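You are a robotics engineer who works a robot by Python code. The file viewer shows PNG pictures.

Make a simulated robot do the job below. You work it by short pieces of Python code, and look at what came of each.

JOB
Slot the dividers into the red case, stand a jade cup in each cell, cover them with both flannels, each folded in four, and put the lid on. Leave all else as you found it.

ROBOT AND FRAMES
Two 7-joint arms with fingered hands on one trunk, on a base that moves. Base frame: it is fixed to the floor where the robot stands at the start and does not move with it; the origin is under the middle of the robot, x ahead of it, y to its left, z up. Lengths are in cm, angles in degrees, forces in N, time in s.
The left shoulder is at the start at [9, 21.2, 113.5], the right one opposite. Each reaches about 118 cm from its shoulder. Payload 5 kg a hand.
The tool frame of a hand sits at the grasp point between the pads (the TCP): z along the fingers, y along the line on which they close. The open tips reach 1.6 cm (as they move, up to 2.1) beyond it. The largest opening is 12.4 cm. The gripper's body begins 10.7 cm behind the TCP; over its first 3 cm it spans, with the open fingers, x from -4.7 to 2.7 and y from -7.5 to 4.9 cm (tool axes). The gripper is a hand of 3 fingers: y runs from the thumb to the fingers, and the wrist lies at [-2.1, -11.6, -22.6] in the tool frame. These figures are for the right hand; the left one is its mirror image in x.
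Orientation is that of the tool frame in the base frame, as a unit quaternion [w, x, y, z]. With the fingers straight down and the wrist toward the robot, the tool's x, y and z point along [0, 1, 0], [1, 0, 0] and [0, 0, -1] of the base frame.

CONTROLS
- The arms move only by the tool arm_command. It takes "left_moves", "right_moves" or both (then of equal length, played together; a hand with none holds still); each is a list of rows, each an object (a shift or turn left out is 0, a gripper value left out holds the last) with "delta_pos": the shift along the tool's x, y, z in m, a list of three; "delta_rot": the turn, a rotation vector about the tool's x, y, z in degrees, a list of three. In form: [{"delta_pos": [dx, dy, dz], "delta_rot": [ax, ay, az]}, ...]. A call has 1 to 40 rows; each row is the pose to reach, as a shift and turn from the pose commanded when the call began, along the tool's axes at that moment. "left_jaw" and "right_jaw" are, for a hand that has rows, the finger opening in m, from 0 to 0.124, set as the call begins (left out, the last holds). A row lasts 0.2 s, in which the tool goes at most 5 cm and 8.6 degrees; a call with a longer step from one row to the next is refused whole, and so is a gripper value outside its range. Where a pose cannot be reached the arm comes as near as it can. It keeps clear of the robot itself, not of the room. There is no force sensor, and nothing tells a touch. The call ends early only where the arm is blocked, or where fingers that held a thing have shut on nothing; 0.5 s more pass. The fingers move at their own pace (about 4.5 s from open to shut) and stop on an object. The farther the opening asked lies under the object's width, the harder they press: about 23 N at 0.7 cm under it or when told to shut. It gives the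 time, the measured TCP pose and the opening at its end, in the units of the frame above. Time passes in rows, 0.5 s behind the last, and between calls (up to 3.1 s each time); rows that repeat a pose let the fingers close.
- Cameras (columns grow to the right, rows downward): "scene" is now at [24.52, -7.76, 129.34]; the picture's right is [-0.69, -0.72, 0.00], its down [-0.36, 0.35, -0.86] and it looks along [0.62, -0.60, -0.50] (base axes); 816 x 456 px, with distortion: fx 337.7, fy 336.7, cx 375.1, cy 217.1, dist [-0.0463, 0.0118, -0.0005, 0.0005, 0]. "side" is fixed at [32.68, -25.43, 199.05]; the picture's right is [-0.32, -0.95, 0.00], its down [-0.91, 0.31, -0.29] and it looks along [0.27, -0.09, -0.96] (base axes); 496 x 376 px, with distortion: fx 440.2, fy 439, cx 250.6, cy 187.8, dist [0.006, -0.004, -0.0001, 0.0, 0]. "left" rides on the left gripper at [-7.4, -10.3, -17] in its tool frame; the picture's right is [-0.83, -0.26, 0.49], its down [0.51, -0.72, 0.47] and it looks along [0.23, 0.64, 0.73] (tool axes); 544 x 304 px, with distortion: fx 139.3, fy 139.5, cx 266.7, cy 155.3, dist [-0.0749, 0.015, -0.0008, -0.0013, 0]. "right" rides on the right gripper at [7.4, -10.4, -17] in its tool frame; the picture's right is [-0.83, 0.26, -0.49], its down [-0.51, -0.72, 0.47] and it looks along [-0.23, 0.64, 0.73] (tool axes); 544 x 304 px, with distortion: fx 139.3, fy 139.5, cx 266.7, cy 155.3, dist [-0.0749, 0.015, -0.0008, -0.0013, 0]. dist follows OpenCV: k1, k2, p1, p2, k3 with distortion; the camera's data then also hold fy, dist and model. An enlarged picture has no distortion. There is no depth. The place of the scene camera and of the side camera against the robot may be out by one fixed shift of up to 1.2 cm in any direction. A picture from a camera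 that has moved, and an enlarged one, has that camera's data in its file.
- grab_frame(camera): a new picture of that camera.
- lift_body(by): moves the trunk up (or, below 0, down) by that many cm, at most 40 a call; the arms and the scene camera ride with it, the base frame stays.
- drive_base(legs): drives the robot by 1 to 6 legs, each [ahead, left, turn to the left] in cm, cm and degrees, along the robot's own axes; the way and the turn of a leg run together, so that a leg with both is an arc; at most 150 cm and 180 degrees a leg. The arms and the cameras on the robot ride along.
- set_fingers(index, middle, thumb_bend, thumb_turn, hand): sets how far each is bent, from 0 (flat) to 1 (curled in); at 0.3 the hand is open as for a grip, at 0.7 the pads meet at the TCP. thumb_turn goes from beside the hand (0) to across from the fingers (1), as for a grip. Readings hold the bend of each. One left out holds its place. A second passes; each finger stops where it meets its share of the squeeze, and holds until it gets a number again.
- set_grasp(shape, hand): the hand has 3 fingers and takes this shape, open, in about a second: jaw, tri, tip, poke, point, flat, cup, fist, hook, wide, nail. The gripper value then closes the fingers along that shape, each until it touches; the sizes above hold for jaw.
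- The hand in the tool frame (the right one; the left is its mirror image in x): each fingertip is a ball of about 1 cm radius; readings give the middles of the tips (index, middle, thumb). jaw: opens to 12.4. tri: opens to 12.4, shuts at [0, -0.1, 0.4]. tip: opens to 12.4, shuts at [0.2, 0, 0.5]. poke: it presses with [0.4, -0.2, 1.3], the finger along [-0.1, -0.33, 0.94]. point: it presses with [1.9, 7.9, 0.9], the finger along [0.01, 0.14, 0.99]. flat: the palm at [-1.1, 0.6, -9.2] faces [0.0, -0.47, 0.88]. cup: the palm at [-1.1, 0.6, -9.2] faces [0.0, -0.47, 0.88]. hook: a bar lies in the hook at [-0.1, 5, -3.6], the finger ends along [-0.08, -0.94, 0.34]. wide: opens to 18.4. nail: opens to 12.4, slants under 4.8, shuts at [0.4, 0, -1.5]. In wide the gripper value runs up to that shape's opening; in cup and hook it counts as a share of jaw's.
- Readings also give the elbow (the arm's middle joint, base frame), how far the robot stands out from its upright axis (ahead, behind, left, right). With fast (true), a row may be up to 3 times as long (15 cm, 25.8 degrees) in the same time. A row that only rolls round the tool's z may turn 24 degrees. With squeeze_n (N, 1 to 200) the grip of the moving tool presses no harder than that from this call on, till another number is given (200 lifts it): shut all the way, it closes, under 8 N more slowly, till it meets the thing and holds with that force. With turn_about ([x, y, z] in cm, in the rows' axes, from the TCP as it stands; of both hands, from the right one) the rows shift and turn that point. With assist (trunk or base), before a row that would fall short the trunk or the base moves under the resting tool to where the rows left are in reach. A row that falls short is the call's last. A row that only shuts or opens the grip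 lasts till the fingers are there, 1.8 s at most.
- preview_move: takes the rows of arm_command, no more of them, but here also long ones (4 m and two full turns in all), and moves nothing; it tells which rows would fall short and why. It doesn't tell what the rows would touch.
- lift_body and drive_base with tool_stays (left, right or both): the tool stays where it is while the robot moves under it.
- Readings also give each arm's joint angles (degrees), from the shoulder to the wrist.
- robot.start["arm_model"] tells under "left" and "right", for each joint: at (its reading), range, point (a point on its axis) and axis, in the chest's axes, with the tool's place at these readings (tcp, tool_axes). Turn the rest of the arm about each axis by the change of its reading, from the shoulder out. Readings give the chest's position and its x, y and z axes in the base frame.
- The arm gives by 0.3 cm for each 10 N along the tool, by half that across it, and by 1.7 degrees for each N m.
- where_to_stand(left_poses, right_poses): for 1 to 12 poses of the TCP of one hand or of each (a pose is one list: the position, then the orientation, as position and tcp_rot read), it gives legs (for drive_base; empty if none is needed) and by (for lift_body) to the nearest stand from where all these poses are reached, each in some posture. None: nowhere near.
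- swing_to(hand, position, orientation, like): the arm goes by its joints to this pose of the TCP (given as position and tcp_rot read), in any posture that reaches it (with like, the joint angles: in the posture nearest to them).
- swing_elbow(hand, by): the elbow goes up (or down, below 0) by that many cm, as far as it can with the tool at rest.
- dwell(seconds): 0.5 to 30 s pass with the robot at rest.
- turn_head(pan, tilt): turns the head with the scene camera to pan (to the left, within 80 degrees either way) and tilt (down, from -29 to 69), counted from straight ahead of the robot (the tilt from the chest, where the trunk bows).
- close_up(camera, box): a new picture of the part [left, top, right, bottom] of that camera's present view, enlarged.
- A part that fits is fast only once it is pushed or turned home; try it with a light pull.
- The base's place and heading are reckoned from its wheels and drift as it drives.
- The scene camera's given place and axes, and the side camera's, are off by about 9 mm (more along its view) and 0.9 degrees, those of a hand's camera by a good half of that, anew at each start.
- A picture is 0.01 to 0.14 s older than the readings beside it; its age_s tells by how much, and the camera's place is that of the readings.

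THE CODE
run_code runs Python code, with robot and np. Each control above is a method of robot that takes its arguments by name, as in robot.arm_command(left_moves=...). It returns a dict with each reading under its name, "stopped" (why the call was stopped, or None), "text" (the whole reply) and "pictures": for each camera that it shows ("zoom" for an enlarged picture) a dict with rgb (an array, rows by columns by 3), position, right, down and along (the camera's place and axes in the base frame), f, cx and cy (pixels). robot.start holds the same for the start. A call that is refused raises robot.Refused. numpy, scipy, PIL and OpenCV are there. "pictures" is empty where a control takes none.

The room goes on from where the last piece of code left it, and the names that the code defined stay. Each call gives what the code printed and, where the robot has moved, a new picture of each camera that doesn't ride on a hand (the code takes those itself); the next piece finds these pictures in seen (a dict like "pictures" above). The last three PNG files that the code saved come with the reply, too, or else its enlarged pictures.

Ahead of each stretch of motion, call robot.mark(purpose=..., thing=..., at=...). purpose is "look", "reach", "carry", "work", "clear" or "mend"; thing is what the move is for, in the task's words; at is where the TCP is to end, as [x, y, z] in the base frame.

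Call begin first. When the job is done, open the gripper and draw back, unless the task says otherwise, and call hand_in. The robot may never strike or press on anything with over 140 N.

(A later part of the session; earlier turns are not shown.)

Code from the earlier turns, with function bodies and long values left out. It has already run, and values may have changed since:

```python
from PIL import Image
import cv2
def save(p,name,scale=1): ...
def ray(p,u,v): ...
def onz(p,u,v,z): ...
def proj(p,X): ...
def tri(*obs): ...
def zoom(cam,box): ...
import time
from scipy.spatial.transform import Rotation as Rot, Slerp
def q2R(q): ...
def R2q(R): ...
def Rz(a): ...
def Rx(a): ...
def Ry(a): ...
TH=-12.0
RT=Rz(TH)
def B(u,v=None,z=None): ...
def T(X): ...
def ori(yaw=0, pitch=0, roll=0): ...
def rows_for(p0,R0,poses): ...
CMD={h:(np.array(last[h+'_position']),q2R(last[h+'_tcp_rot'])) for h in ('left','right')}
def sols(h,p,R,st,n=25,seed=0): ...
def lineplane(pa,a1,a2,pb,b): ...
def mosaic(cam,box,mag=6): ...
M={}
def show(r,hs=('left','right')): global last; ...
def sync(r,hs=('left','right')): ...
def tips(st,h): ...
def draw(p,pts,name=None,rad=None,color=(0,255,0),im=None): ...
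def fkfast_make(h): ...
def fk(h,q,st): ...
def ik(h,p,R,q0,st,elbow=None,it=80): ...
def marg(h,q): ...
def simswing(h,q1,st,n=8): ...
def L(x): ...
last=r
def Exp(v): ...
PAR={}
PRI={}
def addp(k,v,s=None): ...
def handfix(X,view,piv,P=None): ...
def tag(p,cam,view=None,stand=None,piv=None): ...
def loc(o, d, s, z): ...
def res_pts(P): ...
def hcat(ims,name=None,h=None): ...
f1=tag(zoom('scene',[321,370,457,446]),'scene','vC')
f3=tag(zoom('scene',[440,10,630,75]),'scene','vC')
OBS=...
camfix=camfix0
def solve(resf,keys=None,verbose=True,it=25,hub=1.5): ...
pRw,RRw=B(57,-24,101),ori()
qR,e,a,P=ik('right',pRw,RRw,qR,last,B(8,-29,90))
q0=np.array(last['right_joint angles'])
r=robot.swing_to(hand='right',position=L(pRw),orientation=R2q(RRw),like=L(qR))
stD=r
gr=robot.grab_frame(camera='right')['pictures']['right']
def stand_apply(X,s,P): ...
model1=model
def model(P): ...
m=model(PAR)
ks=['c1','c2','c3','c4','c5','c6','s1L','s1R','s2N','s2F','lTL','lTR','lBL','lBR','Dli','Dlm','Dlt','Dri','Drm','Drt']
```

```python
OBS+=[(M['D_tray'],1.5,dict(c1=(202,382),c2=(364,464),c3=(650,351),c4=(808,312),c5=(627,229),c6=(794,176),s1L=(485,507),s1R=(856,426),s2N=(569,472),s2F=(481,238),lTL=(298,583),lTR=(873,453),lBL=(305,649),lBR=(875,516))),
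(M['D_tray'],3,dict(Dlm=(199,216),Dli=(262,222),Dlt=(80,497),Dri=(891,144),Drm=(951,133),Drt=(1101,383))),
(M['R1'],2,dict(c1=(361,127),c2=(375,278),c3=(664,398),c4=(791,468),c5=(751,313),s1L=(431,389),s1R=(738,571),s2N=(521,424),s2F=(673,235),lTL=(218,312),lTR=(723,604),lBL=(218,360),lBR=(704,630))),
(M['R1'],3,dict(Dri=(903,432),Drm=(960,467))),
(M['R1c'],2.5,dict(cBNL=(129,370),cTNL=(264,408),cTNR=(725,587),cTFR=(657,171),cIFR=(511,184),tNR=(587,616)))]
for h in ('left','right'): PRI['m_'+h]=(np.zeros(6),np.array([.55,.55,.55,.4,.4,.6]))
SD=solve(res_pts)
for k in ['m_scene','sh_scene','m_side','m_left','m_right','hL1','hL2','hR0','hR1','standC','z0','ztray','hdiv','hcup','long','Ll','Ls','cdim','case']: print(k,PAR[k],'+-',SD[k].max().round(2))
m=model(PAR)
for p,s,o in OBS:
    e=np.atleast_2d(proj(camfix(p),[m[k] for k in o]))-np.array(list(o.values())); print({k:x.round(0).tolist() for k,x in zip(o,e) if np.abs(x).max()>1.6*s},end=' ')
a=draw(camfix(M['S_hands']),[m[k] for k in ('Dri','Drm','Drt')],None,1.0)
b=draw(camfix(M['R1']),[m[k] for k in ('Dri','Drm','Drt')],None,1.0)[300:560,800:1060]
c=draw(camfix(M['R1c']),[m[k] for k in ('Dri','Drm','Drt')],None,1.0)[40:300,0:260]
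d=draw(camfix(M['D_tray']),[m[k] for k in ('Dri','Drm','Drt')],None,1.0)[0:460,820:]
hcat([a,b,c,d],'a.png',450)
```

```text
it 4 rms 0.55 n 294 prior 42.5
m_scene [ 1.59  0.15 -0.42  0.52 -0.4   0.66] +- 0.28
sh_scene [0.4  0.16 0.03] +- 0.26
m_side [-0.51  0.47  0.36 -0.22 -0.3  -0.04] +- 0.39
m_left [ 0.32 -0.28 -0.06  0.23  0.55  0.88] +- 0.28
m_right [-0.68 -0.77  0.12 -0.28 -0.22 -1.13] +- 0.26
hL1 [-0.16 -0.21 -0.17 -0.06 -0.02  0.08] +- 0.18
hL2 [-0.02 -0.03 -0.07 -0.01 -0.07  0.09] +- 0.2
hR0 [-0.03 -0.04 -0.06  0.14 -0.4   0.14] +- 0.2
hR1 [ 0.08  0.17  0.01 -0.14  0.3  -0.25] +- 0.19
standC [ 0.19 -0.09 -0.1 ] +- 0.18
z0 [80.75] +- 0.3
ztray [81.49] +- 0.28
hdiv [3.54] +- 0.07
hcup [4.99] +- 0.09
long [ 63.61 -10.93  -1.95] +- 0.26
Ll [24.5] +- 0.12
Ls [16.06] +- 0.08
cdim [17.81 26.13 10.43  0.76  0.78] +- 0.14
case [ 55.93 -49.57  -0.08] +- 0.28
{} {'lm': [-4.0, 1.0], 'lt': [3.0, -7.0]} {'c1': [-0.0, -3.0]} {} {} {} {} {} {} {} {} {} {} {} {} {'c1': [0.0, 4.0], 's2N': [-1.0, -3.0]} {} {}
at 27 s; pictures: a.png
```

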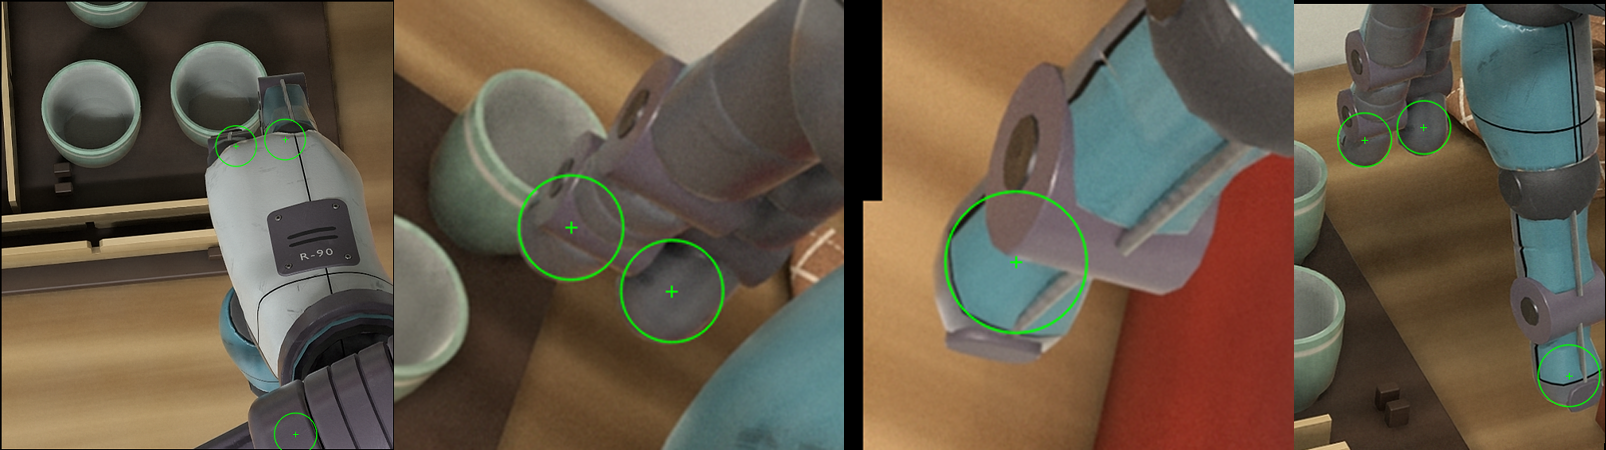

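```python
from scipy.ndimage import map_coordinates, gaussian_filter
addp('cham',[0.2,0.25],0.1); addp('rb',0.25,0.15); addp('rin',2.7,0.3)
def profile(kind,P):
    H=P['hdiv'][0];n,nw,nd=P['notch'];c,cz=P['cham']
    if kind=='long':
        a=P['Ll'][0]/2
        h=[(a,0),(a,H-cz),(a-c,H),(n+nw+c,H),(n+nw,H-cz),(n+nw,nd),(n-nw,nd),(n-nw,H-cz),(n-nw-c,H)]
        return h+[(-y,z) for y,z in h[::-1]]
    a=P['Ls'][0]/2
    h=[(nw,H-nd),(nw,cz),(nw+c,0),(a-c,0),(a,cz),(a,H)]
    return h+[(-y,z) for y,z in h[::-1]]
NS={}
def div_edges(kind,o,R,P):
    pr=np.array(profile(kind,P)); t=P['tdiv'][0]; X=[];Tn=[];N1=[];N2=[]
    for i in range(len(pr)):
        a,b=pr[i],pr[(i+1)%len(pr)]; l=np.linalg.norm(b-a); d=(b-a)/l; nn=np.array([0,d[1],-d[0]])
        k=NS.setdefault((kind,i),0 if l<0.45 else int(np.clip(l/0.35,1,12)))
        if k==0: continue
        f=(np.arange(k)+.5)/k*0.8+0.1; q=a+np.outer(f,b-a)
        for s in (-1,1):
            X.append(np.c_[np.full(k,s*t/2),q]);Tn.append(np.tile([0,*d],(k,1)));N1.append(np.tile([s,0,0],(k,1)));N2.append(np.tile(nn,(k,1)))
    X,Tn,N1,N2=[np.concatenate(a)@R.T for a in (X,Tn,N1,N2)]
    return dict(X=X+o,T=Tn,N1=N1,N2=N2,r=np.zeros(len(X)),kind=kind)
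def flatpose(o,z): return B(o[0],o[1],z),Rz(TH+o[2])
def case_edges(P,key='case'):
    o,R=flatpose(P[key],P['z0'][0]);W,Lc,Hc,tw,tf=P['cdim'];rb=P['rb'][0];E=[]
    def add(a,b,n1,n2,r,k=12):
        a=np.array(a,float);b=np.array(b,float);n1=np.array(n1,float);n2=np.array(n2,float);f=(np.arange(k)+.5)/k*0.86+0.07
        E.append((a+np.outer(f,b-a)-max(r,0)*(n1+n2),np.tile((b-a)/np.linalg.norm(b-a),(k,1)),np.tile(n1,(k,1)),np.tile(n2,(k,1)),np.full(k,r)))
    w,l=W/2,Lc/2;wi,li=w-tw,l-tw
    for s in (-1,1):
        add((s*w,-l,Hc),(s*w,l,Hc),(s,0,0),(0,0,1),rb);add((-w,s*l,Hc),(w,s*l,Hc),(0,s,0),(0,0,1),rb)
        add((s*wi,-li,Hc),(s*wi,li,Hc),(-s,0,0),(0,0,1),rb);add((-wi,s*li,Hc),(wi,s*li,Hc),(0,-s,0),(0,0,1),rb)
        add((s*w,-l,0),(s*w,l,0),(s,0,0),(0,0,-1),rb);add((-w,s*l,0),(w,s*l,0),(0,s,0),(0,0,-1),rb)
        add((s*wi,-li,tf),(s*wi,li,tf),(-s,0,0),(0,0,1),-1);add((-wi,s*li,tf),(wi,s*li,tf),(0,-s,0),(0,0,1),-1)
        for t in (-1,1):
            add((s*w,t*l,0),(s*w,t*l,Hc),(s,0,0),(0,t,0),rb,8);add((s*wi,t*li,tf),(s*wi,t*li,Hc),(-s,0,0),(0,-t,0),-1,8)
    X,Tn,N1,N2,r=[np.concatenate(a) for a in zip(*E)]
    return dict(X=X@R.T+o,T=Tn@R.T,N1=N1@R.T,N2=N2@R.T,r=r,kind='case')
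def cup_edges(c,P,R=np.eye(3)):
    a=np.arange(24)*np.pi/12; n=np.c_[np.cos(a),np.sin(a),0*a]@R.T; t=np.c_[-np.sin(a),np.cos(a),0*a]@R.T; up=np.tile(R[:,2],(24,1))
    return dict(X=np.r_[c+n*P['rcup'][0],c+n*P['rin'][0]],T=np.r_[t,t],N1=np.r_[n,-n],N2=np.r_[up,up],r=np.zeros(48),kind='cup')
def case_boxes(P,key='case'):
    o,R=flatpose(P[key],P['z0'][0]);W,Lc,Hc,tw,tf=P['cdim'];b=[]
    for s in (-1,1):
        b.append((o+R@[s*(W-tw)/2,0,Hc/2],R,np.array([tw/2,Lc/2,Hc/2])-.12));b.append((o+R@[0,s*(Lc-tw)/2,Hc/2],R,np.array([W/2,tw/2,Hc/2])-.12))
    return b
def div_box(kind,o,R,P): return (o+R[:,2]*P['hdiv'][0]/2,R,np.array([P['tdiv'][0]/2,P['Ll' if kind=='long' else 'Ls'][0]/2,P['hdiv'][0]/2])+.05)
def cup_boxes(c,P): return [(c-[0,0,2.5],Rz(a),np.array([2.9,1.3,2.55])) for a in (0,45,90,135)]
def occluded(X,o,boxes):
    oc=np.zeros(len(X),bool)
    for c,R,h in boxes:
        a=(X-c)@R; d=(o-X)@R; d=d/np.linalg.norm(d,axis=1)[:,None]; d[np.abs(d)<1e-9]=1e-9
        t1=(-h-a)/d;t2=(h-a)/d; lo=np.minimum(t1,t2).max(1);hi=np.maximum(t1,t2).min(1)
        oc|=(hi>np.maximum(lo,0.3))
    return oc
def silpts(E,o,sel=slice(None)):
    X=E['X'][sel];r=np.maximum(E['r'][sel],0)
    n=np.cross(E['T'][sel],o-X);n/=np.linalg.norm(n,axis=1)[:,None]
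    n*=np.sign(((E['N1'][sel]+E['N2'][sel])*n).sum(1))[:,None]
    return X+n*r[:,None]
def detect(p,E,boxes,rad=4,thr=2.5):
    q=camfix(p);o=q['position'];V=o-E['X'];V/=np.linalg.norm(V,axis=1)[:,None]
    a=(V*E['N1']).sum(1);b=(V*E['N2']).sum(1);r=E['r']
    sil=(a*b<0)&(np.maximum(a,b)>0.12); both=(a>0.12)&(b>0.12)
    ok=np.where(r>0,sil,np.where(r<0,both,sil|both))
    if E['kind']=='cup': ok=(b>0)&((a<0)|(np.arange(48)>=24))
    X=silpts(E,o); ok&=~occluded(X,o,boxes); ok&=((X-o)@q['along'])>3
    uv=proj(q,X);t=proj(q,X+E['T']*0.05)-uv;t/=np.linalg.norm(t,axis=1)[:,None];n=np.c_[-t[:,1],t[:,0]]
    H,W=p['rgb'].shape[:2];mg=rad+8;ok&=(uv[:,0]>mg)&(uv[:,0]<W-mg)&(uv[:,1]>mg)&(uv[:,1]<H-mg)
    for x0,y0,x1,y1 in p.get('mask',[]): ok&=~((uv[:,0]>x0)&(uv[:,0]<x1)&(uv[:,1]>y0)&(uv[:,1]<y1))
    if '_g' not in p: p['_g']=gaussian_filter(p['rgb'].astype(np.float32),(0.7,0.7,0))
    ds=np.arange(-rad-3,rad+3.01,0.25);I=[];UV=[]
    for i in np.where(ok)[0]:
        g=uv[i]+ds[:,None,None]*n[i]+np.arange(-3,4)[None,:,None]*t[i]
        pr=np.stack([map_coordinates(p['_g'][...,c],[g[...,1],g[...,0]],order=1).mean(1) for c in range(3)],1)
        if pr.sum(1).min()<12: continue
        if r[i]<0:
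            s=pr[:,1:].mean(1);sc_=np.zeros(len(ds));sc_[10:-10]=s[10:-10]-np.maximum(s[:-20],s[20:]);th=1.5
        else:
            sc_=np.zeros(len(ds));sc_[2:-2]=np.linalg.norm(pr[4:]-pr[:-4],axis=1);th=thr
        pk=[j for j in range(12,len(ds)-12) if sc_[j]>=sc_[j-1] and sc_[j]>sc_[j+1] and sc_[j]>max(th,0.3*sc_[12:-12].max())]
        if not pk: continue
        j=max(pk,key=lambda j:np.sqrt(sc_[j])*np.exp(-(ds[j]/rad)**2))
        I.append(i);UV.append(uv[i]+ds[j]*n[i])
    I=np.array(I,int)
    return dict(p=p,I=I,uv=np.array(UV).reshape(-1,2),n=n[I])
def eres(d,E,P,q=None,s=1.2):
    if len(d['I'])==0: return np.zeros(0)
    q=q or camfix(d['p'],P)
    return ((np.atleast_2d(proj(q,silpts(E,q['position'],d['I'])))-d['uv'])*d['n']).sum(1)/s
def scene0(P):
    zt=P['ztray'][0];E={'case':case_edges(P)}
    for k,kind in (('long','long'),('s1','short'),('s2','short')): E[k]=div_edges(kind,*flatpose(P[k],zt),P)
    for i in range(1,7): E[f'c{i}']=cup_edges(B(*P[f'c{i}'],zt+P['hcup'][0]),P)
    return E
def boxes0(P):
    zt=P['ztray'][0];Bx={'case':case_boxes(P)}
    for k,kind in (('long','long'),('s1','short'),('s2','short')): Bx[k]=[div_box(kind,*flatpose(P[k],zt),P)]
    for i in range(1,7): Bx[f'c{i}']=cup_boxes(B(*P[f'c{i}'],zt+P['hcup'][0]),P)
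    return Bx
def detect_all(pics,scenef,boxf,rad):
    E=scenef(PAR);Bx=boxf(PAR);D=[]
    for p in pics:
        D.append((p,{k:detect(p,E[k],sum([b for j,b in Bx.items() if j!=k or k=='case'],[]),rad) for k in E if k not in p.get('skip',())}))
    return D
def res_edges(D,scenef,P,s=1.5):
    E=scenef(P);out=[]
    for p,dd in D:
        q=camfix(p,P)
        for k,d in dd.items(): out.append(eres(d,E[k],P,q,s))
    return np.concatenate(out)
def overlay(p,dd,E,crop=None,scale=1):
    q=camfix(p);im=p['rgb'].astype(np.uint8).copy();x0,y0=0,0
    if crop: x0,y0,x1,y1=crop;im=im[y0:y1,x0:x1]
    im=cv2.resize(im,None,fx=scale,fy=scale,interpolation=cv2.INTER_CUBIC)
    for k,d in dd.items():
        if len(d['I'])==0: continue
        e=eres(d,E[k],PAR,q,1)
        for uv,x in zip(np.atleast_2d(proj(q,silpts(E[k],q['position'],d['I']))),e):
            cv2.circle(im,(int(((uv[0]-x0+.5)*scale-.5)*16),int(((uv[1]-y0+.5)*scale-.5)*16)),20,(0,255,0) if abs(x)<1.5 else (0,80,255),-1,cv2.LINE_AA,4)
    return im
PRI['rcup']=(np.array([3.0]),np.array([.3]));PAR['rcup'][:]=3.02;PAR['rin'][:]=2.68
PRI['notch']=(PRI['notch'][0],np.array([.5,.2,.5]));PRI['hcup']=(PRI['hcup'][0],None);PRI['hdiv']=(PRI['hdiv'][0],None)
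pics0=[M[k] for k in ('A_tray','A_case','S_tray','S_case','C_tray','C_case','L1','L1c','D_tray','R1','R1c','L2','B_case')]
t0=time.time()
for rad in (6,4,3):
    D0=detect_all(pics0,scene0,boxes0,rad)
    SD=solve(lambda P:np.r_[res_pts(P)*0.6,res_edges(D0,scene0,P)],it=5)
print(time.time()-t0)
for k in PAR:
    if k[0]!='v': print(k,PAR[k],'+-',SD[k].max().round(2))
E=scene0(PAR);Image.fromarray(overlay(*D0[0],E,(300,200,1200,860))).save('a.png');Image.fromarray(overlay(*D0[5],E)).save('b.png')
```

```text
it 4 rms 0.53 n 3864 prior 37.6
it 3 rms 0.31 n 3914 prior 33.4
it 3 rms 0.27 n 3916 prior 33.4
31.579496145248413
m_scene [ 1.69  0.22 -0.43  0.36 -0.35  0.77] +- 0.26
sh_scene [0.24 0.15 0.08] +- 0.25
m_side [-0.59  0.55  0.37 -0.26 -0.65 -0.45] +- 0.29
m_left [-0.1  -0.    0.03  0.09  0.26  1.07] +- 0.24
m_right [-0.83 -0.83  0.   -0.25 -0.3  -0.99] +- 0.26
standA [ 0.09 -0.19 -0.35] +- 0.13
standB [ 0.01 -0.12 -0.09] +- 0.2
hL1 [-0.06 -0.07 -0.05 -0.02 -0.08  0.07] +- 0.14
hR0 [-0.02 -0.03 -0.03  0.14 -0.28  0.16] +- 0.22
z0 [80.4] +- 0.25
ztray [81.28] +- 0.25
hdiv [3.55] +- 0.02
tdiv [0.41] +- 0.0
hcup [4.97] +- 0.03
rcup [2.8] +- 0.01
long [ 63.72 -10.95  -1.85] +- 0.22
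Ll [24.59] +- 0.1
s1 [ 65.45 -14.95  -2.26] +- 0.23
s2 [ 74.67 -11.12  87.65] +- 0.26
Ls [16.19] +- 0.06
notch [4.2  0.25 1.75] +- 0.02
c1 [75.57  2.65] +- 0.26
c2 [68.48 -2.68] +- 0.24
c3 [ 71.13 -15.86] +- 0.24
c4 [ 71.3  -23.25] +- 0.24
c5 [ 79.53 -17.59] +- 0.27
c6 [ 80.74 -26.37] +- 0.27
case [ 56.08 -49.86   0.03] +- 0.23
cdim [17.98 26.41 10.58  0.79  0.85] +- 0.11
tNR [ 44.22 -67.9 ] +- 0.32
tile [ 53.11 -14.38] +- 0.22
lid [ 85.07 -51.61   0.76] +- 0.33
ldim [ 17.8   26.38 118.74] +- 0.18
shNR [ 74.25 -67.79 117.42] +- 0.35
standC [ 0.13 -0.04 -0.1 ] +- 0.12
hR1 [ 0.07  0.17 -0.   -0.14  0.3  -0.23] +- 0.19
hL2 [-0.02 -0.03 -0.09 -0.01 -0.09  0.01] +- 0.14
cham [0.2  0.25] +- 0.1
rb [0.2] +- 0.04
rin [2.8] +- 0.01
at 27 s; pictures: a.png, b.png
```

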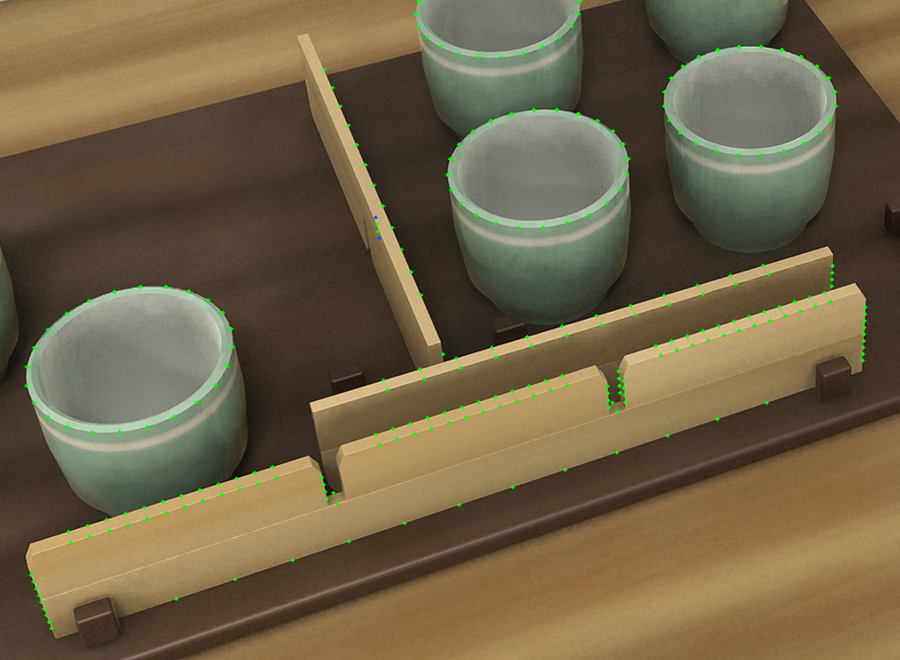

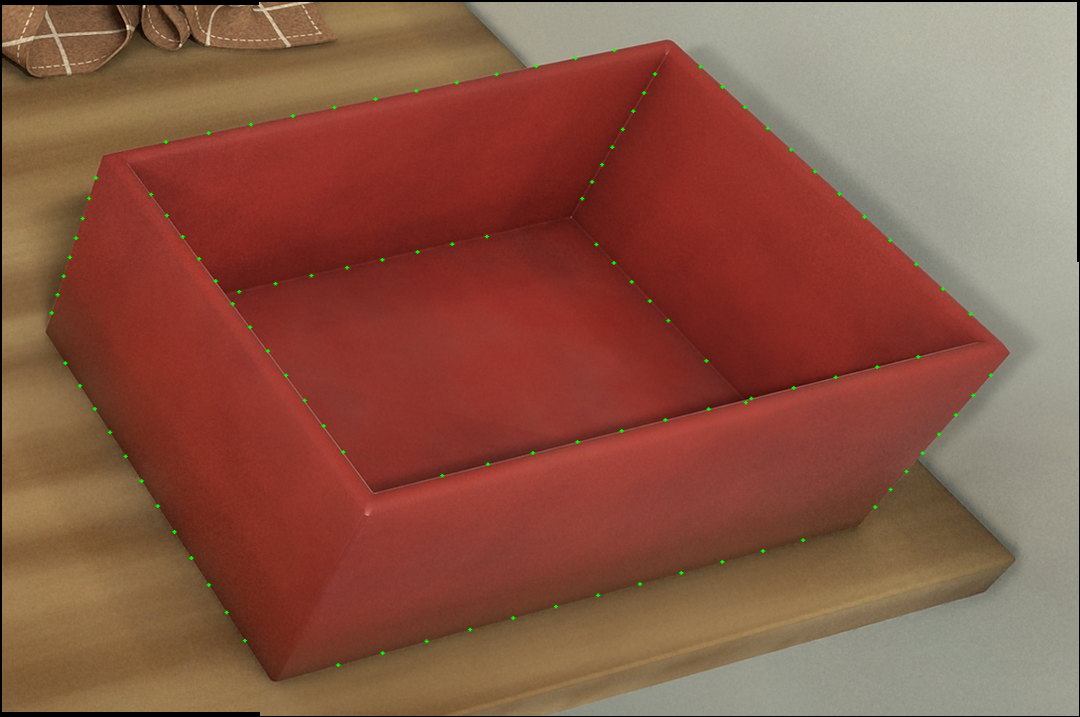

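```python
def wire_div(im,q,kind,o,R,P,color=(0,255,0),off=(0,0),scale=1):
    pr=np.array(profile(kind,P));t=P['tdiv'][0]
    for s in (-1,1):
        X=np.c_[np.full(len(pr),s*t/2),pr]@R.T+o
        uv=((proj(q,X)-off+.5)*scale-.5)
        cv2.polylines(im,[np.round(uv*16).astype(np.int32)],True,color if ((q['position']-o)@R[:,0])*s>0 else (255,0,255),1,cv2.LINE_AA,4)
    return im
p=M['A_tray'];im=cv2.resize(p['rgb'][220:720,560:1180],None,fx=2,fy=2,interpolation=cv2.INTER_CUBIC)
for k,kind in (('long','long'),('s1','short'),('s2','short')): wire_div(im,camfix(p),kind,*flatpose(PAR[k],PAR['ztray'][0]),PAR,off=(560,220),scale=2)
Image.fromarray(im).save('a.png')
print([(k,len(d['I'])) for k,d in D0[0][1].items()])
```

```text
[('case', 0), ('long', 122), ('s1', 28), ('s2', 17), ('c1', 36), ('c2', 37), ('c3', 37), ('c4', 36), ('c5', 37), ('c6', 36)]
at 27 s; pictures: a.png
```

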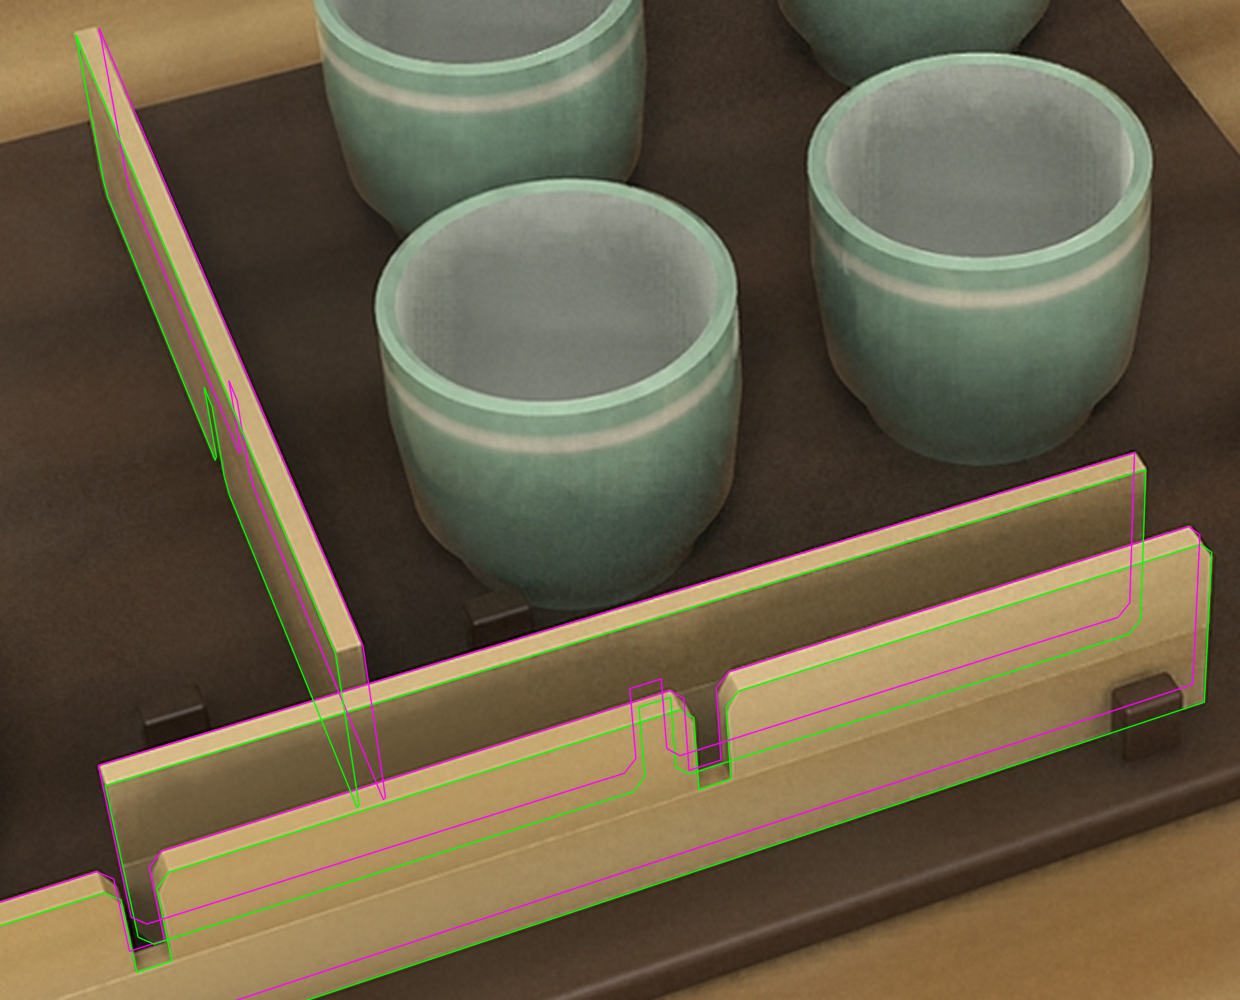

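```python
PRI['rin']=(np.array([2.5]),np.array([.05]));PAR['rin'][:]=2.5
from scipy.interpolate import PchipInterpolator
def rotang(Ra,Rb): return np.degrees(np.linalg.norm(Rot.from_matrix(Ra.T@Rb).as_rotvec()))
def plan(h,wps,v=14,w=30,n=None,ease=True,start=None):
    # wps: (p,R[,speed]) ; smooth monotone curve through them, timed by segment speed
    p0,R0=start or CMD[h]; ps=[p0];Rs=[R0];ts=[0.]
    for wp in wps:
        p,R=np.array(wp[0],float),wp[1] if wp[1] is not None else Rs[-1]; vv=wp[2] if len(wp)>2 else v
        ts.append(ts[-1]+max(np.linalg.norm(p-ps[-1])/vv,rotang(Rs[-1],R)/w,0.05));ps.append(p);Rs.append(R)
    ts=np.array(ts);Tt=ts[-1];ta=min(0.5,Tt/2) if ease else 1e-6
    tot=Tt+ta; N=n or max(1,int(np.ceil(tot/0.2))); tt=np.arange(1,N+1)/N*tot
    s=np.where(tt<ta,tt**2/(2*ta),np.where(tt>Tt,Tt-(tot-tt)**2/(2*ta),tt-ta/2)); s=np.clip(s,0,Tt)
    pp=(PchipInterpolator(ts,T(np.array(ps)))(s))@RT.T; RR=Slerp(ts,Rot.from_matrix(np.array(Rs)))(s).as_matrix()
    return list(zip(pp,RR))
def run(left=None,right=None,lj=None,rj=None,hold=0,check=True,quiet=False,**kw):
    global last
    P={h:list(x) for h,x in (('left',left),('right',right)) if x is not None}
    N=max(len(x) for x in P.values())+hold
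    for h in P: P[h]=(P[h] or [CMD[h]]); P[h]=P[h]+[P[h][-1]]*(N-len(P[h]))
    if check and N<=40:
        pv=robot.preview_move(**{h+'_moves':rows_for(*CMD[h],P[h]) for h in P})
        bad={k:v for k,v in pv.items() if 'short' in k}
        if bad: print('PREVIEW',bad); return None
    for a in range(0,N,40):
        args={h+'_moves':rows_for(*CMD[h],P[h][a:a+40]) for h in P}
        if lj is not None and a==0: args['left_jaw']=lj/100
        if rj is not None and a==0: args['right_jaw']=rj/100
        r=robot.arm_command(**args,**kw); last=r
        if r['stopped'] or any('short' in k for k in r): sync(r,list(P)); print('!!',r['text'][:400]); break
        for h in P: CMD[h]=P[h][min(a+40,N)-1]
    if not quiet:
        print('t',r['t'],r['stopped'])
        for h in P:
            print(h,'T',T(r[h+'_position']),'err',T(np.array(r[h+'_position'])-CMD[h][0]),round(rotang(CMD[h][1],q2R(r[h+'_tcp_rot'])),1),'open',r[h+'_opening'],'q',np.round(r[h+'_joint angles']).astype(int),'elb',T(r[h+'_elbow']).round(0)); print('  tips',r[h+'_fingertips'],r[h+'_bend'])
    return r
OFF={'left':np.array([0,-0.08,0.03]),'right':np.array([-0.14,0.3,-0.23])}
def cup_pinch(h,c,yaw,zrim,depth=0.9):
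    R=ori(yaw); sx=1 if h=='left' else -1
    return B(c[0],c[1],zrim-depth+0.45)+R[:,1]*2.55-R[:,0]*0.1*sx-OFF[h],R
zrim=PAR['ztray'][0]+PAR['hcup'][0]
pg,Rg=cup_pinch('left',PAR['c2'],-40,zrim)
robot.mark(purpose='reach',thing='jade cup that blocks the long divider',at=L(pg))
r=run(left=plan('left',[(pg+[0,0,8]-B(1.5,-1.5,0),Rg,5),(pg+[0,0,3.2],Rg,4)],n=20),lj=2.8)
nv=[0]
def hmos(h,box,mag=6):
    nv[0]+=1; p=tag(mosaic(h,box,mag),h,f'h{h[0]}{nv[0]}',piv=last[h+'_position']); p['st']=last; PAR[p['view']][3:]=OFF[h]; PRI[p['view']][0][3:]=OFF[h]; return p
def boxof(cam,pts,pad=12,st=None):
    g=robot.grab_frame(camera=cam)['pictures'][cam]; g['cam']=cam
    uv=np.atleast_2d(proj(camfix(g),pts)); H,W=g['rgb'].shape[:2]
    return [int(max(0,uv[:,0].min()-pad)),int(max(0,uv[:,1].min()-pad)),int(min(W,uv[:,0].max()+pad)),int(min(H,uv[:,1].max()+pad))]
def smos(pts,pad=12,mag=6,cam='scene'):
    nv[0]+=1; p=tag(mosaic(cam,boxof(cam,pts,pad),mag),cam,f'v{nv[0]}' if cam=='scene' else None); p['st']=last; return p
def tipsw(h,st=None): return tips(st or last,h)+OFF[h]
a=hmos('left',[225,110,345,215]); b=smos([pg,pg+[0,0,6],pg-[0,0,4]],22)
ring=lambda c,r=2.8:[c+r*np.array([np.cos(t),np.sin(t),0]) for t in np.arange(12)*np.pi/6]
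c2=B(*PAR['c2'],zrim)
hcat([draw(camfix(p),ring(c2),im=draw(camfix(p),tipsw('left'),None,1.0)) for p in (a,b)],'a.png',600);
```

```text
t 31.6 None
left T [70.34 -4.35 88.94] err [-0.01 -0.03 -0.04] 0.2 open 2.81 q [ 62  35 -38  97  38 -73  22] elb [ 40.  41. 100.]
  tips [[-0.81, 2.3, 0.56], [1.46, 2.4, 0.53], [-0.02, -2.5, 0.4]] [0.61, 0.61, 0.61, 1.0]
at 32 s; pictures: scene, side, a.png
```

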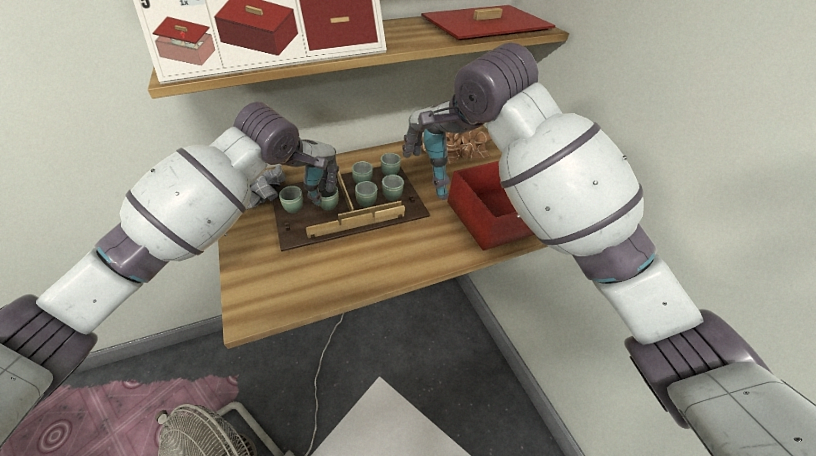

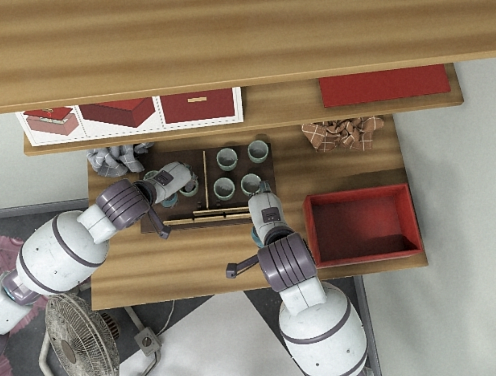

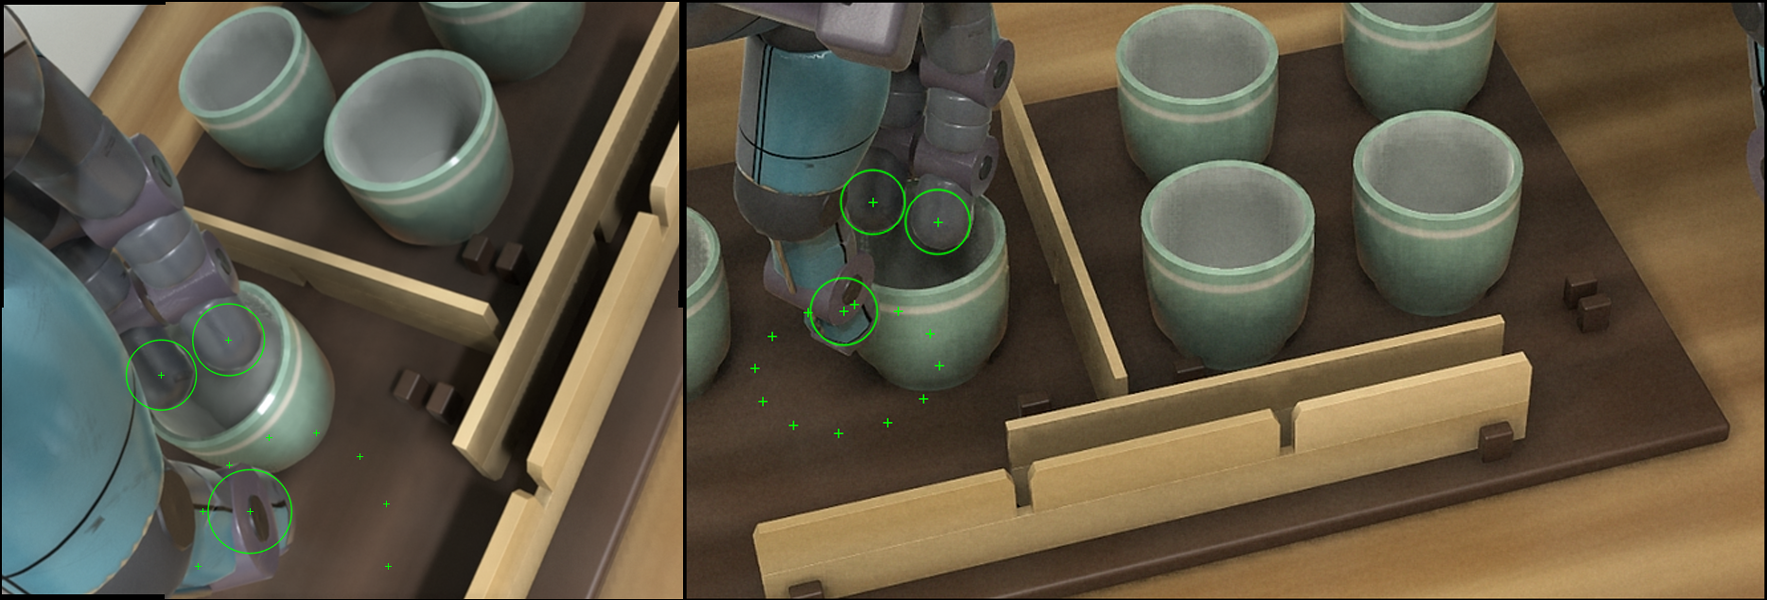

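```python
La,Sa=a,b
sc_a=600/a['rgb'].shape[0]; sc_b=600/b['rgb'].shape[0]; wa=int(a['rgb'].shape[1]*sc_a)
print(T(onz(camfix(b),(922-wa)/sc_b,240/sc_b,zrim)), T(onz(camfix(a),213/sc_a,360/sc_a,zrim)))
Ra=hmos('right',[130,60,305,205]); Ss=smos([B(72,-6,84),B(76,3,84),B(64,-10,84),B(80,-12,84)],10,cam='side')
im=draw(camfix(Ra),tipsw('left'),None,1.0)
E=scene0(PAR)
for k,kind in (('long','long'),('s1','short'),('s2','short')): wire_div(im,camfix(Ra),kind,*flatpose(PAR[k],PAR['ztray'][0]),PAR)
for i in range(1,7): draw(camfix(Ra),ring(B(*PAR[f'c{i}'],zrim)),im=im)
Image.fromarray(im).save('a.png'); save(Ss,'b.png')
```

```text
[73.32 -6.27 86.26] [73.47 -6.12 86.26]
at 32 s; pictures: a.png, b.png
```

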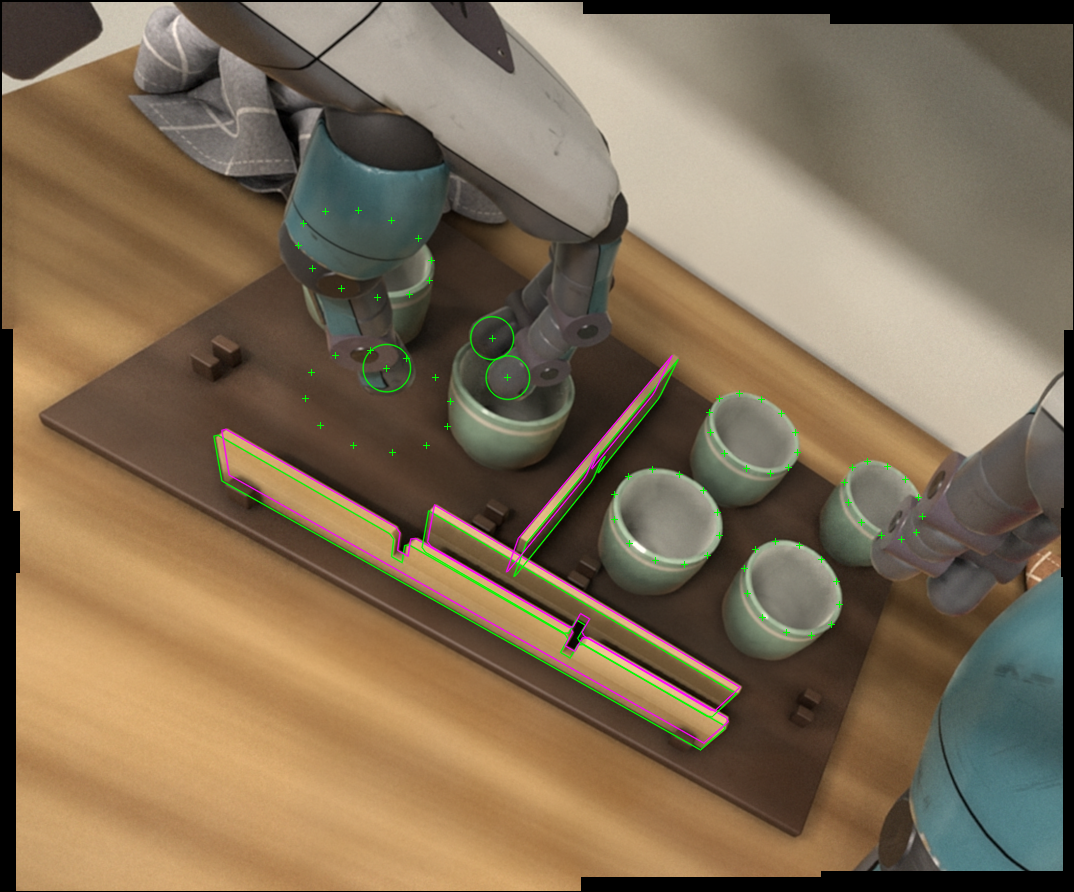

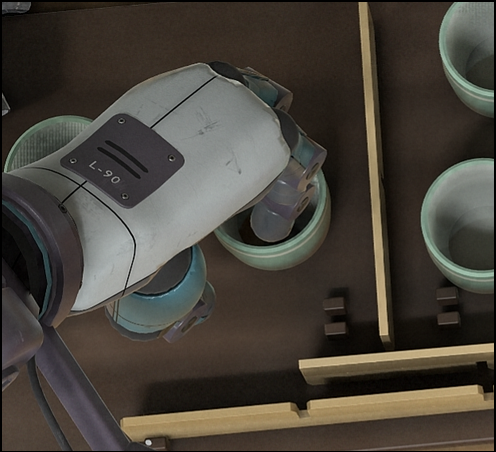

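```python
addp('c2b',[73.4,-6.2])
def scene1(P):
    E=scene0(P); E['c2']=cup_edges(B(*P['c2b'],P['ztray'][0]+P['hcup'][0]),P); return E
def boxes1(P):
    b=boxes0(P); b['c2']=cup_boxes(B(*P['c2b'],P['ztray'][0]+P['hcup'][0]),P); return b
pics=[La,Sa,Ra,Ss]
for p in pics: p['skip']=('case','c1')
for rad in (7,4,3):
    D=detect_all(pics,scene1,boxes1,rad); solve(lambda P:res_edges(D,scene1,P),['c2b',La['view'],Sa['view'],Ra['view']],it=5,verbose=rad==3)
print(PAR['c2b'],PAR[La['view']],PAR[Sa['view']],PAR[Ra['view']])
pg,Rg=cup_pinch('left',PAR['c2b'],-12,zrim)
robot.mark(purpose='reach',thing='jade cup that crowds the dividers',at=L(pg))
r=run(left=plan('left',[(pg+[0,0,3.0],Rg,7),(pg,Rg,5)]))
a=hmos('left',[235,120,325,200]); b=hmos('right',[185,100,260,170])
c2=B(*PAR['c2b'],zrim)
hcat([draw(camfix(p),ring(c2),im=draw(camfix(p),tipsw('left'),None,1.0)) for p in (a,b)],'a.png',450);
```

```text
it 3 rms 0.39 n 1177 prior 2.3
[73.49 -6.16] [ 0.09 -0.07 -0.07 -0.12 -0.11  0.09] [-0.01  0.03  0.01  0.03 -0.01 -0.02] [ 0.1   0.12 -0.07 -0.16  0.34 -0.24]
t 34.1 None
left T [75.98 -6.7  85.78] err [0.04 0.01 0.  ] 0.3 open 2.81 q [ 64  26 -39  86  18 -80  46] elb [41. 33. 99.]
  tips [[-0.81, 2.3, 0.56], [1.46, 2.4, 0.53], [-0.02, -2.5, 0.4]] [0.61, 0.61, 0.61, 1.0]
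at 34 s; pictures: scene, side, a.png
```

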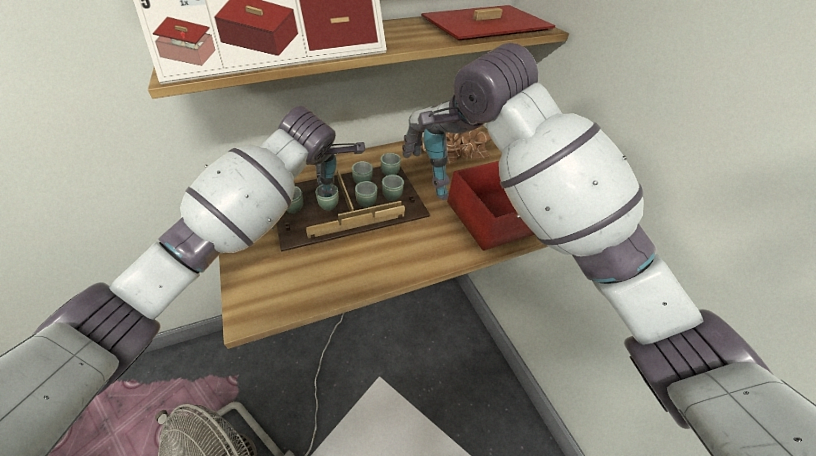

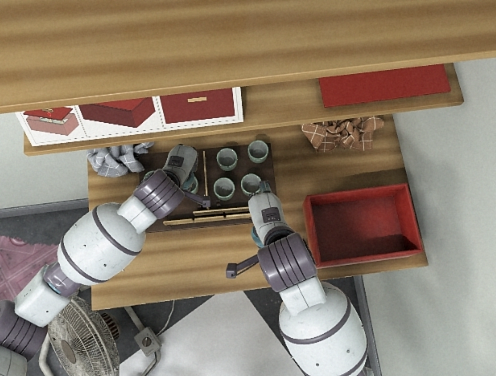

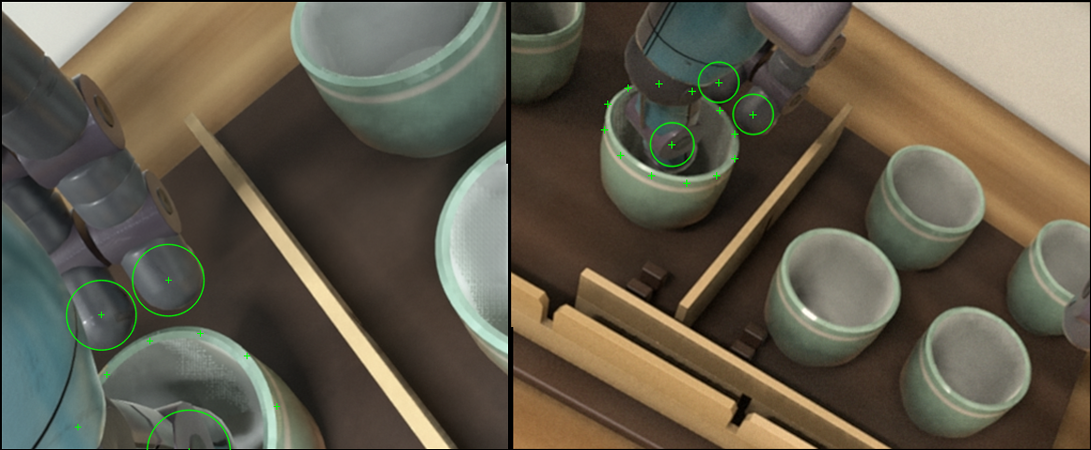

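```python
r=run(left=[CMD['left']],lj=0,check=False,squeeze_n=15)
a=hmos('left',[235,135,325,210]); b=hmos('right',[185,100,260,170])
hcat([draw(camfix(p),ring(c2),im=draw(camfix(p),tipsw('left'),None,1.0)) for p in (a,b)],'a.png',450);
```

```text
t 35.6 None
left T [75.97 -6.7  85.77] err [ 0.03  0.01 -0.01] 0.3 open 0.0 q [ 64  26 -39  86  18 -80  46] elb [41. 33. 99.]
  tips [[-0.84, 0.71, 0.47], [1.51, 0.54, 0.47], [-0.04, -1.03, 0.33]] [0.7, 0.71, 0.69, 1.0]
at 36 s; pictures: scene, side, a.png
```

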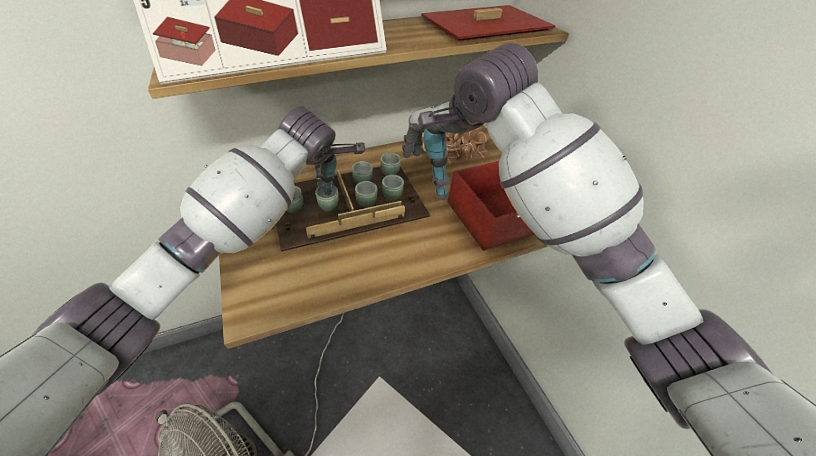

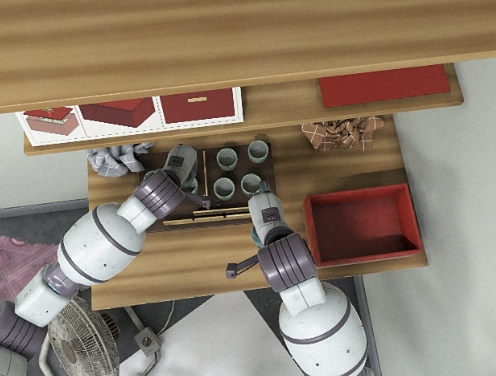

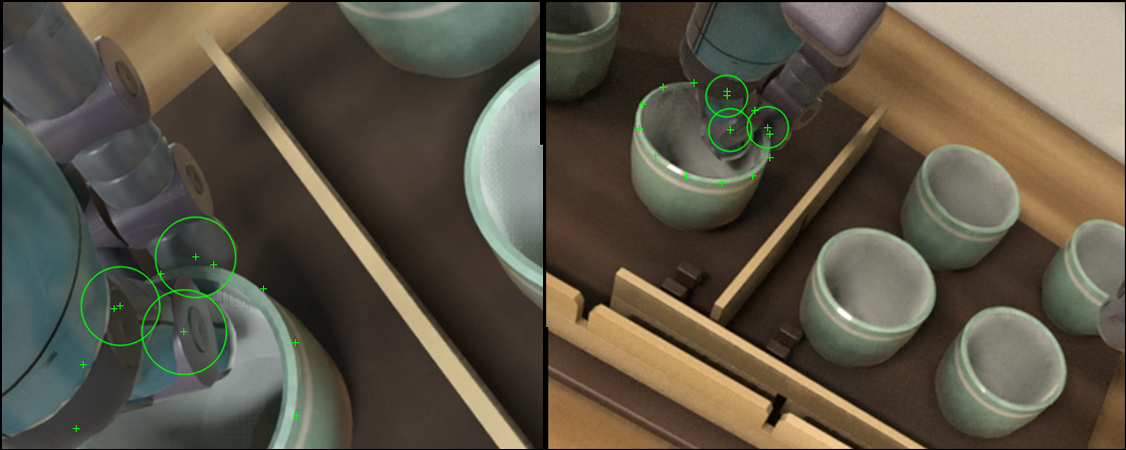

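```python
pw=B(60,15,93); Rw=ori(-40)
robot.mark(purpose='carry',thing='jade cup',at=L(pw))
r=run(left=plan('left',[(pg+B(-0.3,0,2),Rg,5),(pg+B(-2,0.5,5.5),Rg,9)]))
a=hmos('left',[235,135,325,230]); b=hmos('right',[175,70,260,150])
c2=B(*PAR['c2b'],zrim)+np.array(r['left_position'])-pg
hcat([draw(camfix(p),ring(c2),im=draw(camfix(p),tipsw('left'),None,1.0)) for p in (a,b)],'a.png',450);
```

```text
t 37.4 None
left T [73.97 -6.21 91.33] err [0.02 0.01 0.05] 0.3 open 0.0 q [ 66  28 -38  93  20 -86  46] elb [ 42.  35. 100.]
  tips [[-0.83, 0.54, 0.51], [1.55, 0.59, 0.34], [-0.01, -1.0, 0.35]] [0.7, 0.71, 0.7, 1.0]
at 37 s; pictures: scene, side, a.png
```

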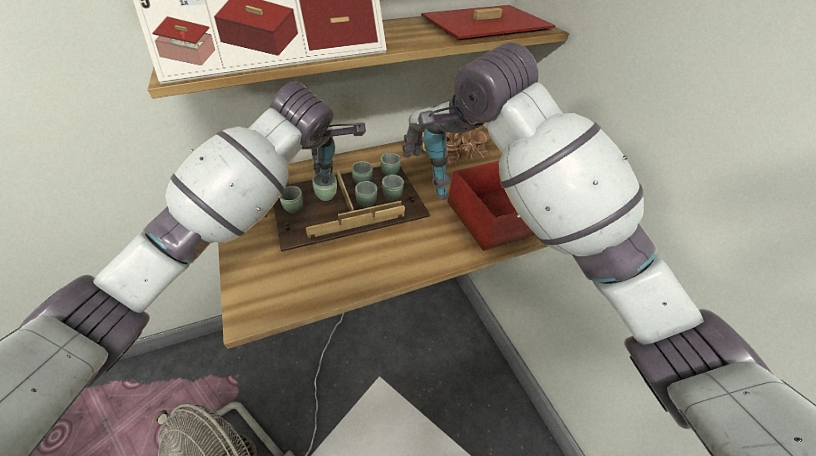

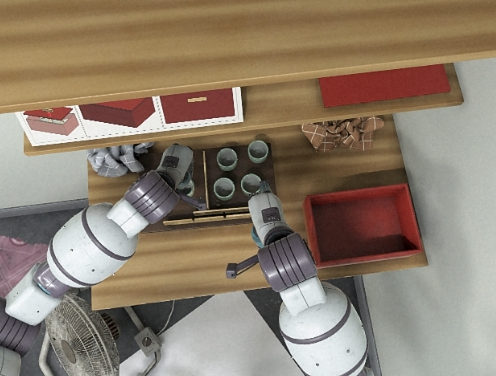

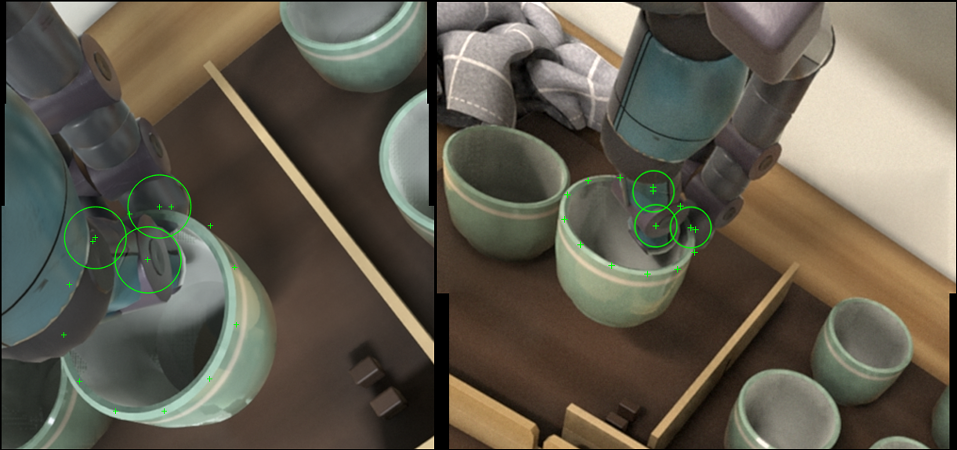

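```python
ztr=PAR['ztray'][0];Hd=PAR['hdiv'][0]
oL,RL_=flatpose(PAR['long'],ztr)
Rg=ori(PAR['long'][2]); pg=oL+RL_@[0,7.6,Hd-1.3+0.45]-OFF['right']
pw=B(57,14.5,87.2); Rw=ori(-40)
robot.mark(purpose='reach',thing='long divider',at=L(pg))
r=run(left=plan('left',[(B(66,2.5,91.8),ori(-26),12),(B(59,12,89.5),ori(-37),12),(pw,Rw,7)],n=13),right=plan('right',[(B(61,-12,97),Rg,8),(pg+[0,0,4.2],Rg,7)],n=20),rj=2.6)
def look_fit(pics,scenef,boxf,keys=(),rads=(7,4,3),s=1.5):
    global D
    for rad in rads:
        D=detect_all(pics,scenef,boxf,rad)
        SD=solve(lambda P:res_edges(D,scenef,P,s),list(keys)+list({p['view'] for p in pics if p['view']}),it=6,verbose=rad==rads[-1])
    return SD
a=hmos('right',[215,120,375,260])
def scene2(P): return {k:v for k,v in scene0(P).items() if k not in('c2','case')}
def boxes2(P): return {k:v for k,v in boxes0(P).items() if k!='c2'}
b=smos([oL+RL_@[0,12,0],oL+RL_@[0,-12,0],pg+[0,0,8]],14)
look_fit([a,b],scene2,boxes2); print(PAR[a['view']],PAR[b['view']])
ims=[]
for p in (a,b):
    im=draw(camfix(p),tipsw('right'),None,1.0)
    for k,kind in (('long','long'),('s1','short'),('s2','short')): wire_div(im,camfix(p),kind,*flatpose(PAR[k],ztr),PAR)
    ims.append(im)
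hcat(ims,'a.png',600);
```

```text
t 41.9 None
left T [57.04 14.5  87.21] err [ 0.04 -0.    0.01] 0.2 open 0.0 q [ 35  61 -26 124  43 -64  30] elb [ 29.  63. 106.]
  tips [[-0.83, 0.54, 0.51], [1.55, 0.59, 0.34], [-0.01, -1.0, 0.35]] [0.7, 0.71, 0.7, 1.0]
right T [64.17 -3.55 88.46] err [0.   0.07 0.05] 0.3 open 2.55 q [ 65   6 -50  92  19 -82  31] elb [ 16. -25.  96.]
  tips [[0.8, 2.21, 0.42], [-1.51, 2.32, 0.53], [-0.06, -2.44, 0.36]] [0.62, 0.61, 0.62, 1.0]
it 3 rms 0.67 n 362 prior 4.8
[-0.26 -0.01  0.07 -0.32  0.43 -0.2 ] [-0.05  0.02  0.06 -0.01  0.01  0.  ]
at 42 s; pictures: scene, side, a.png
```

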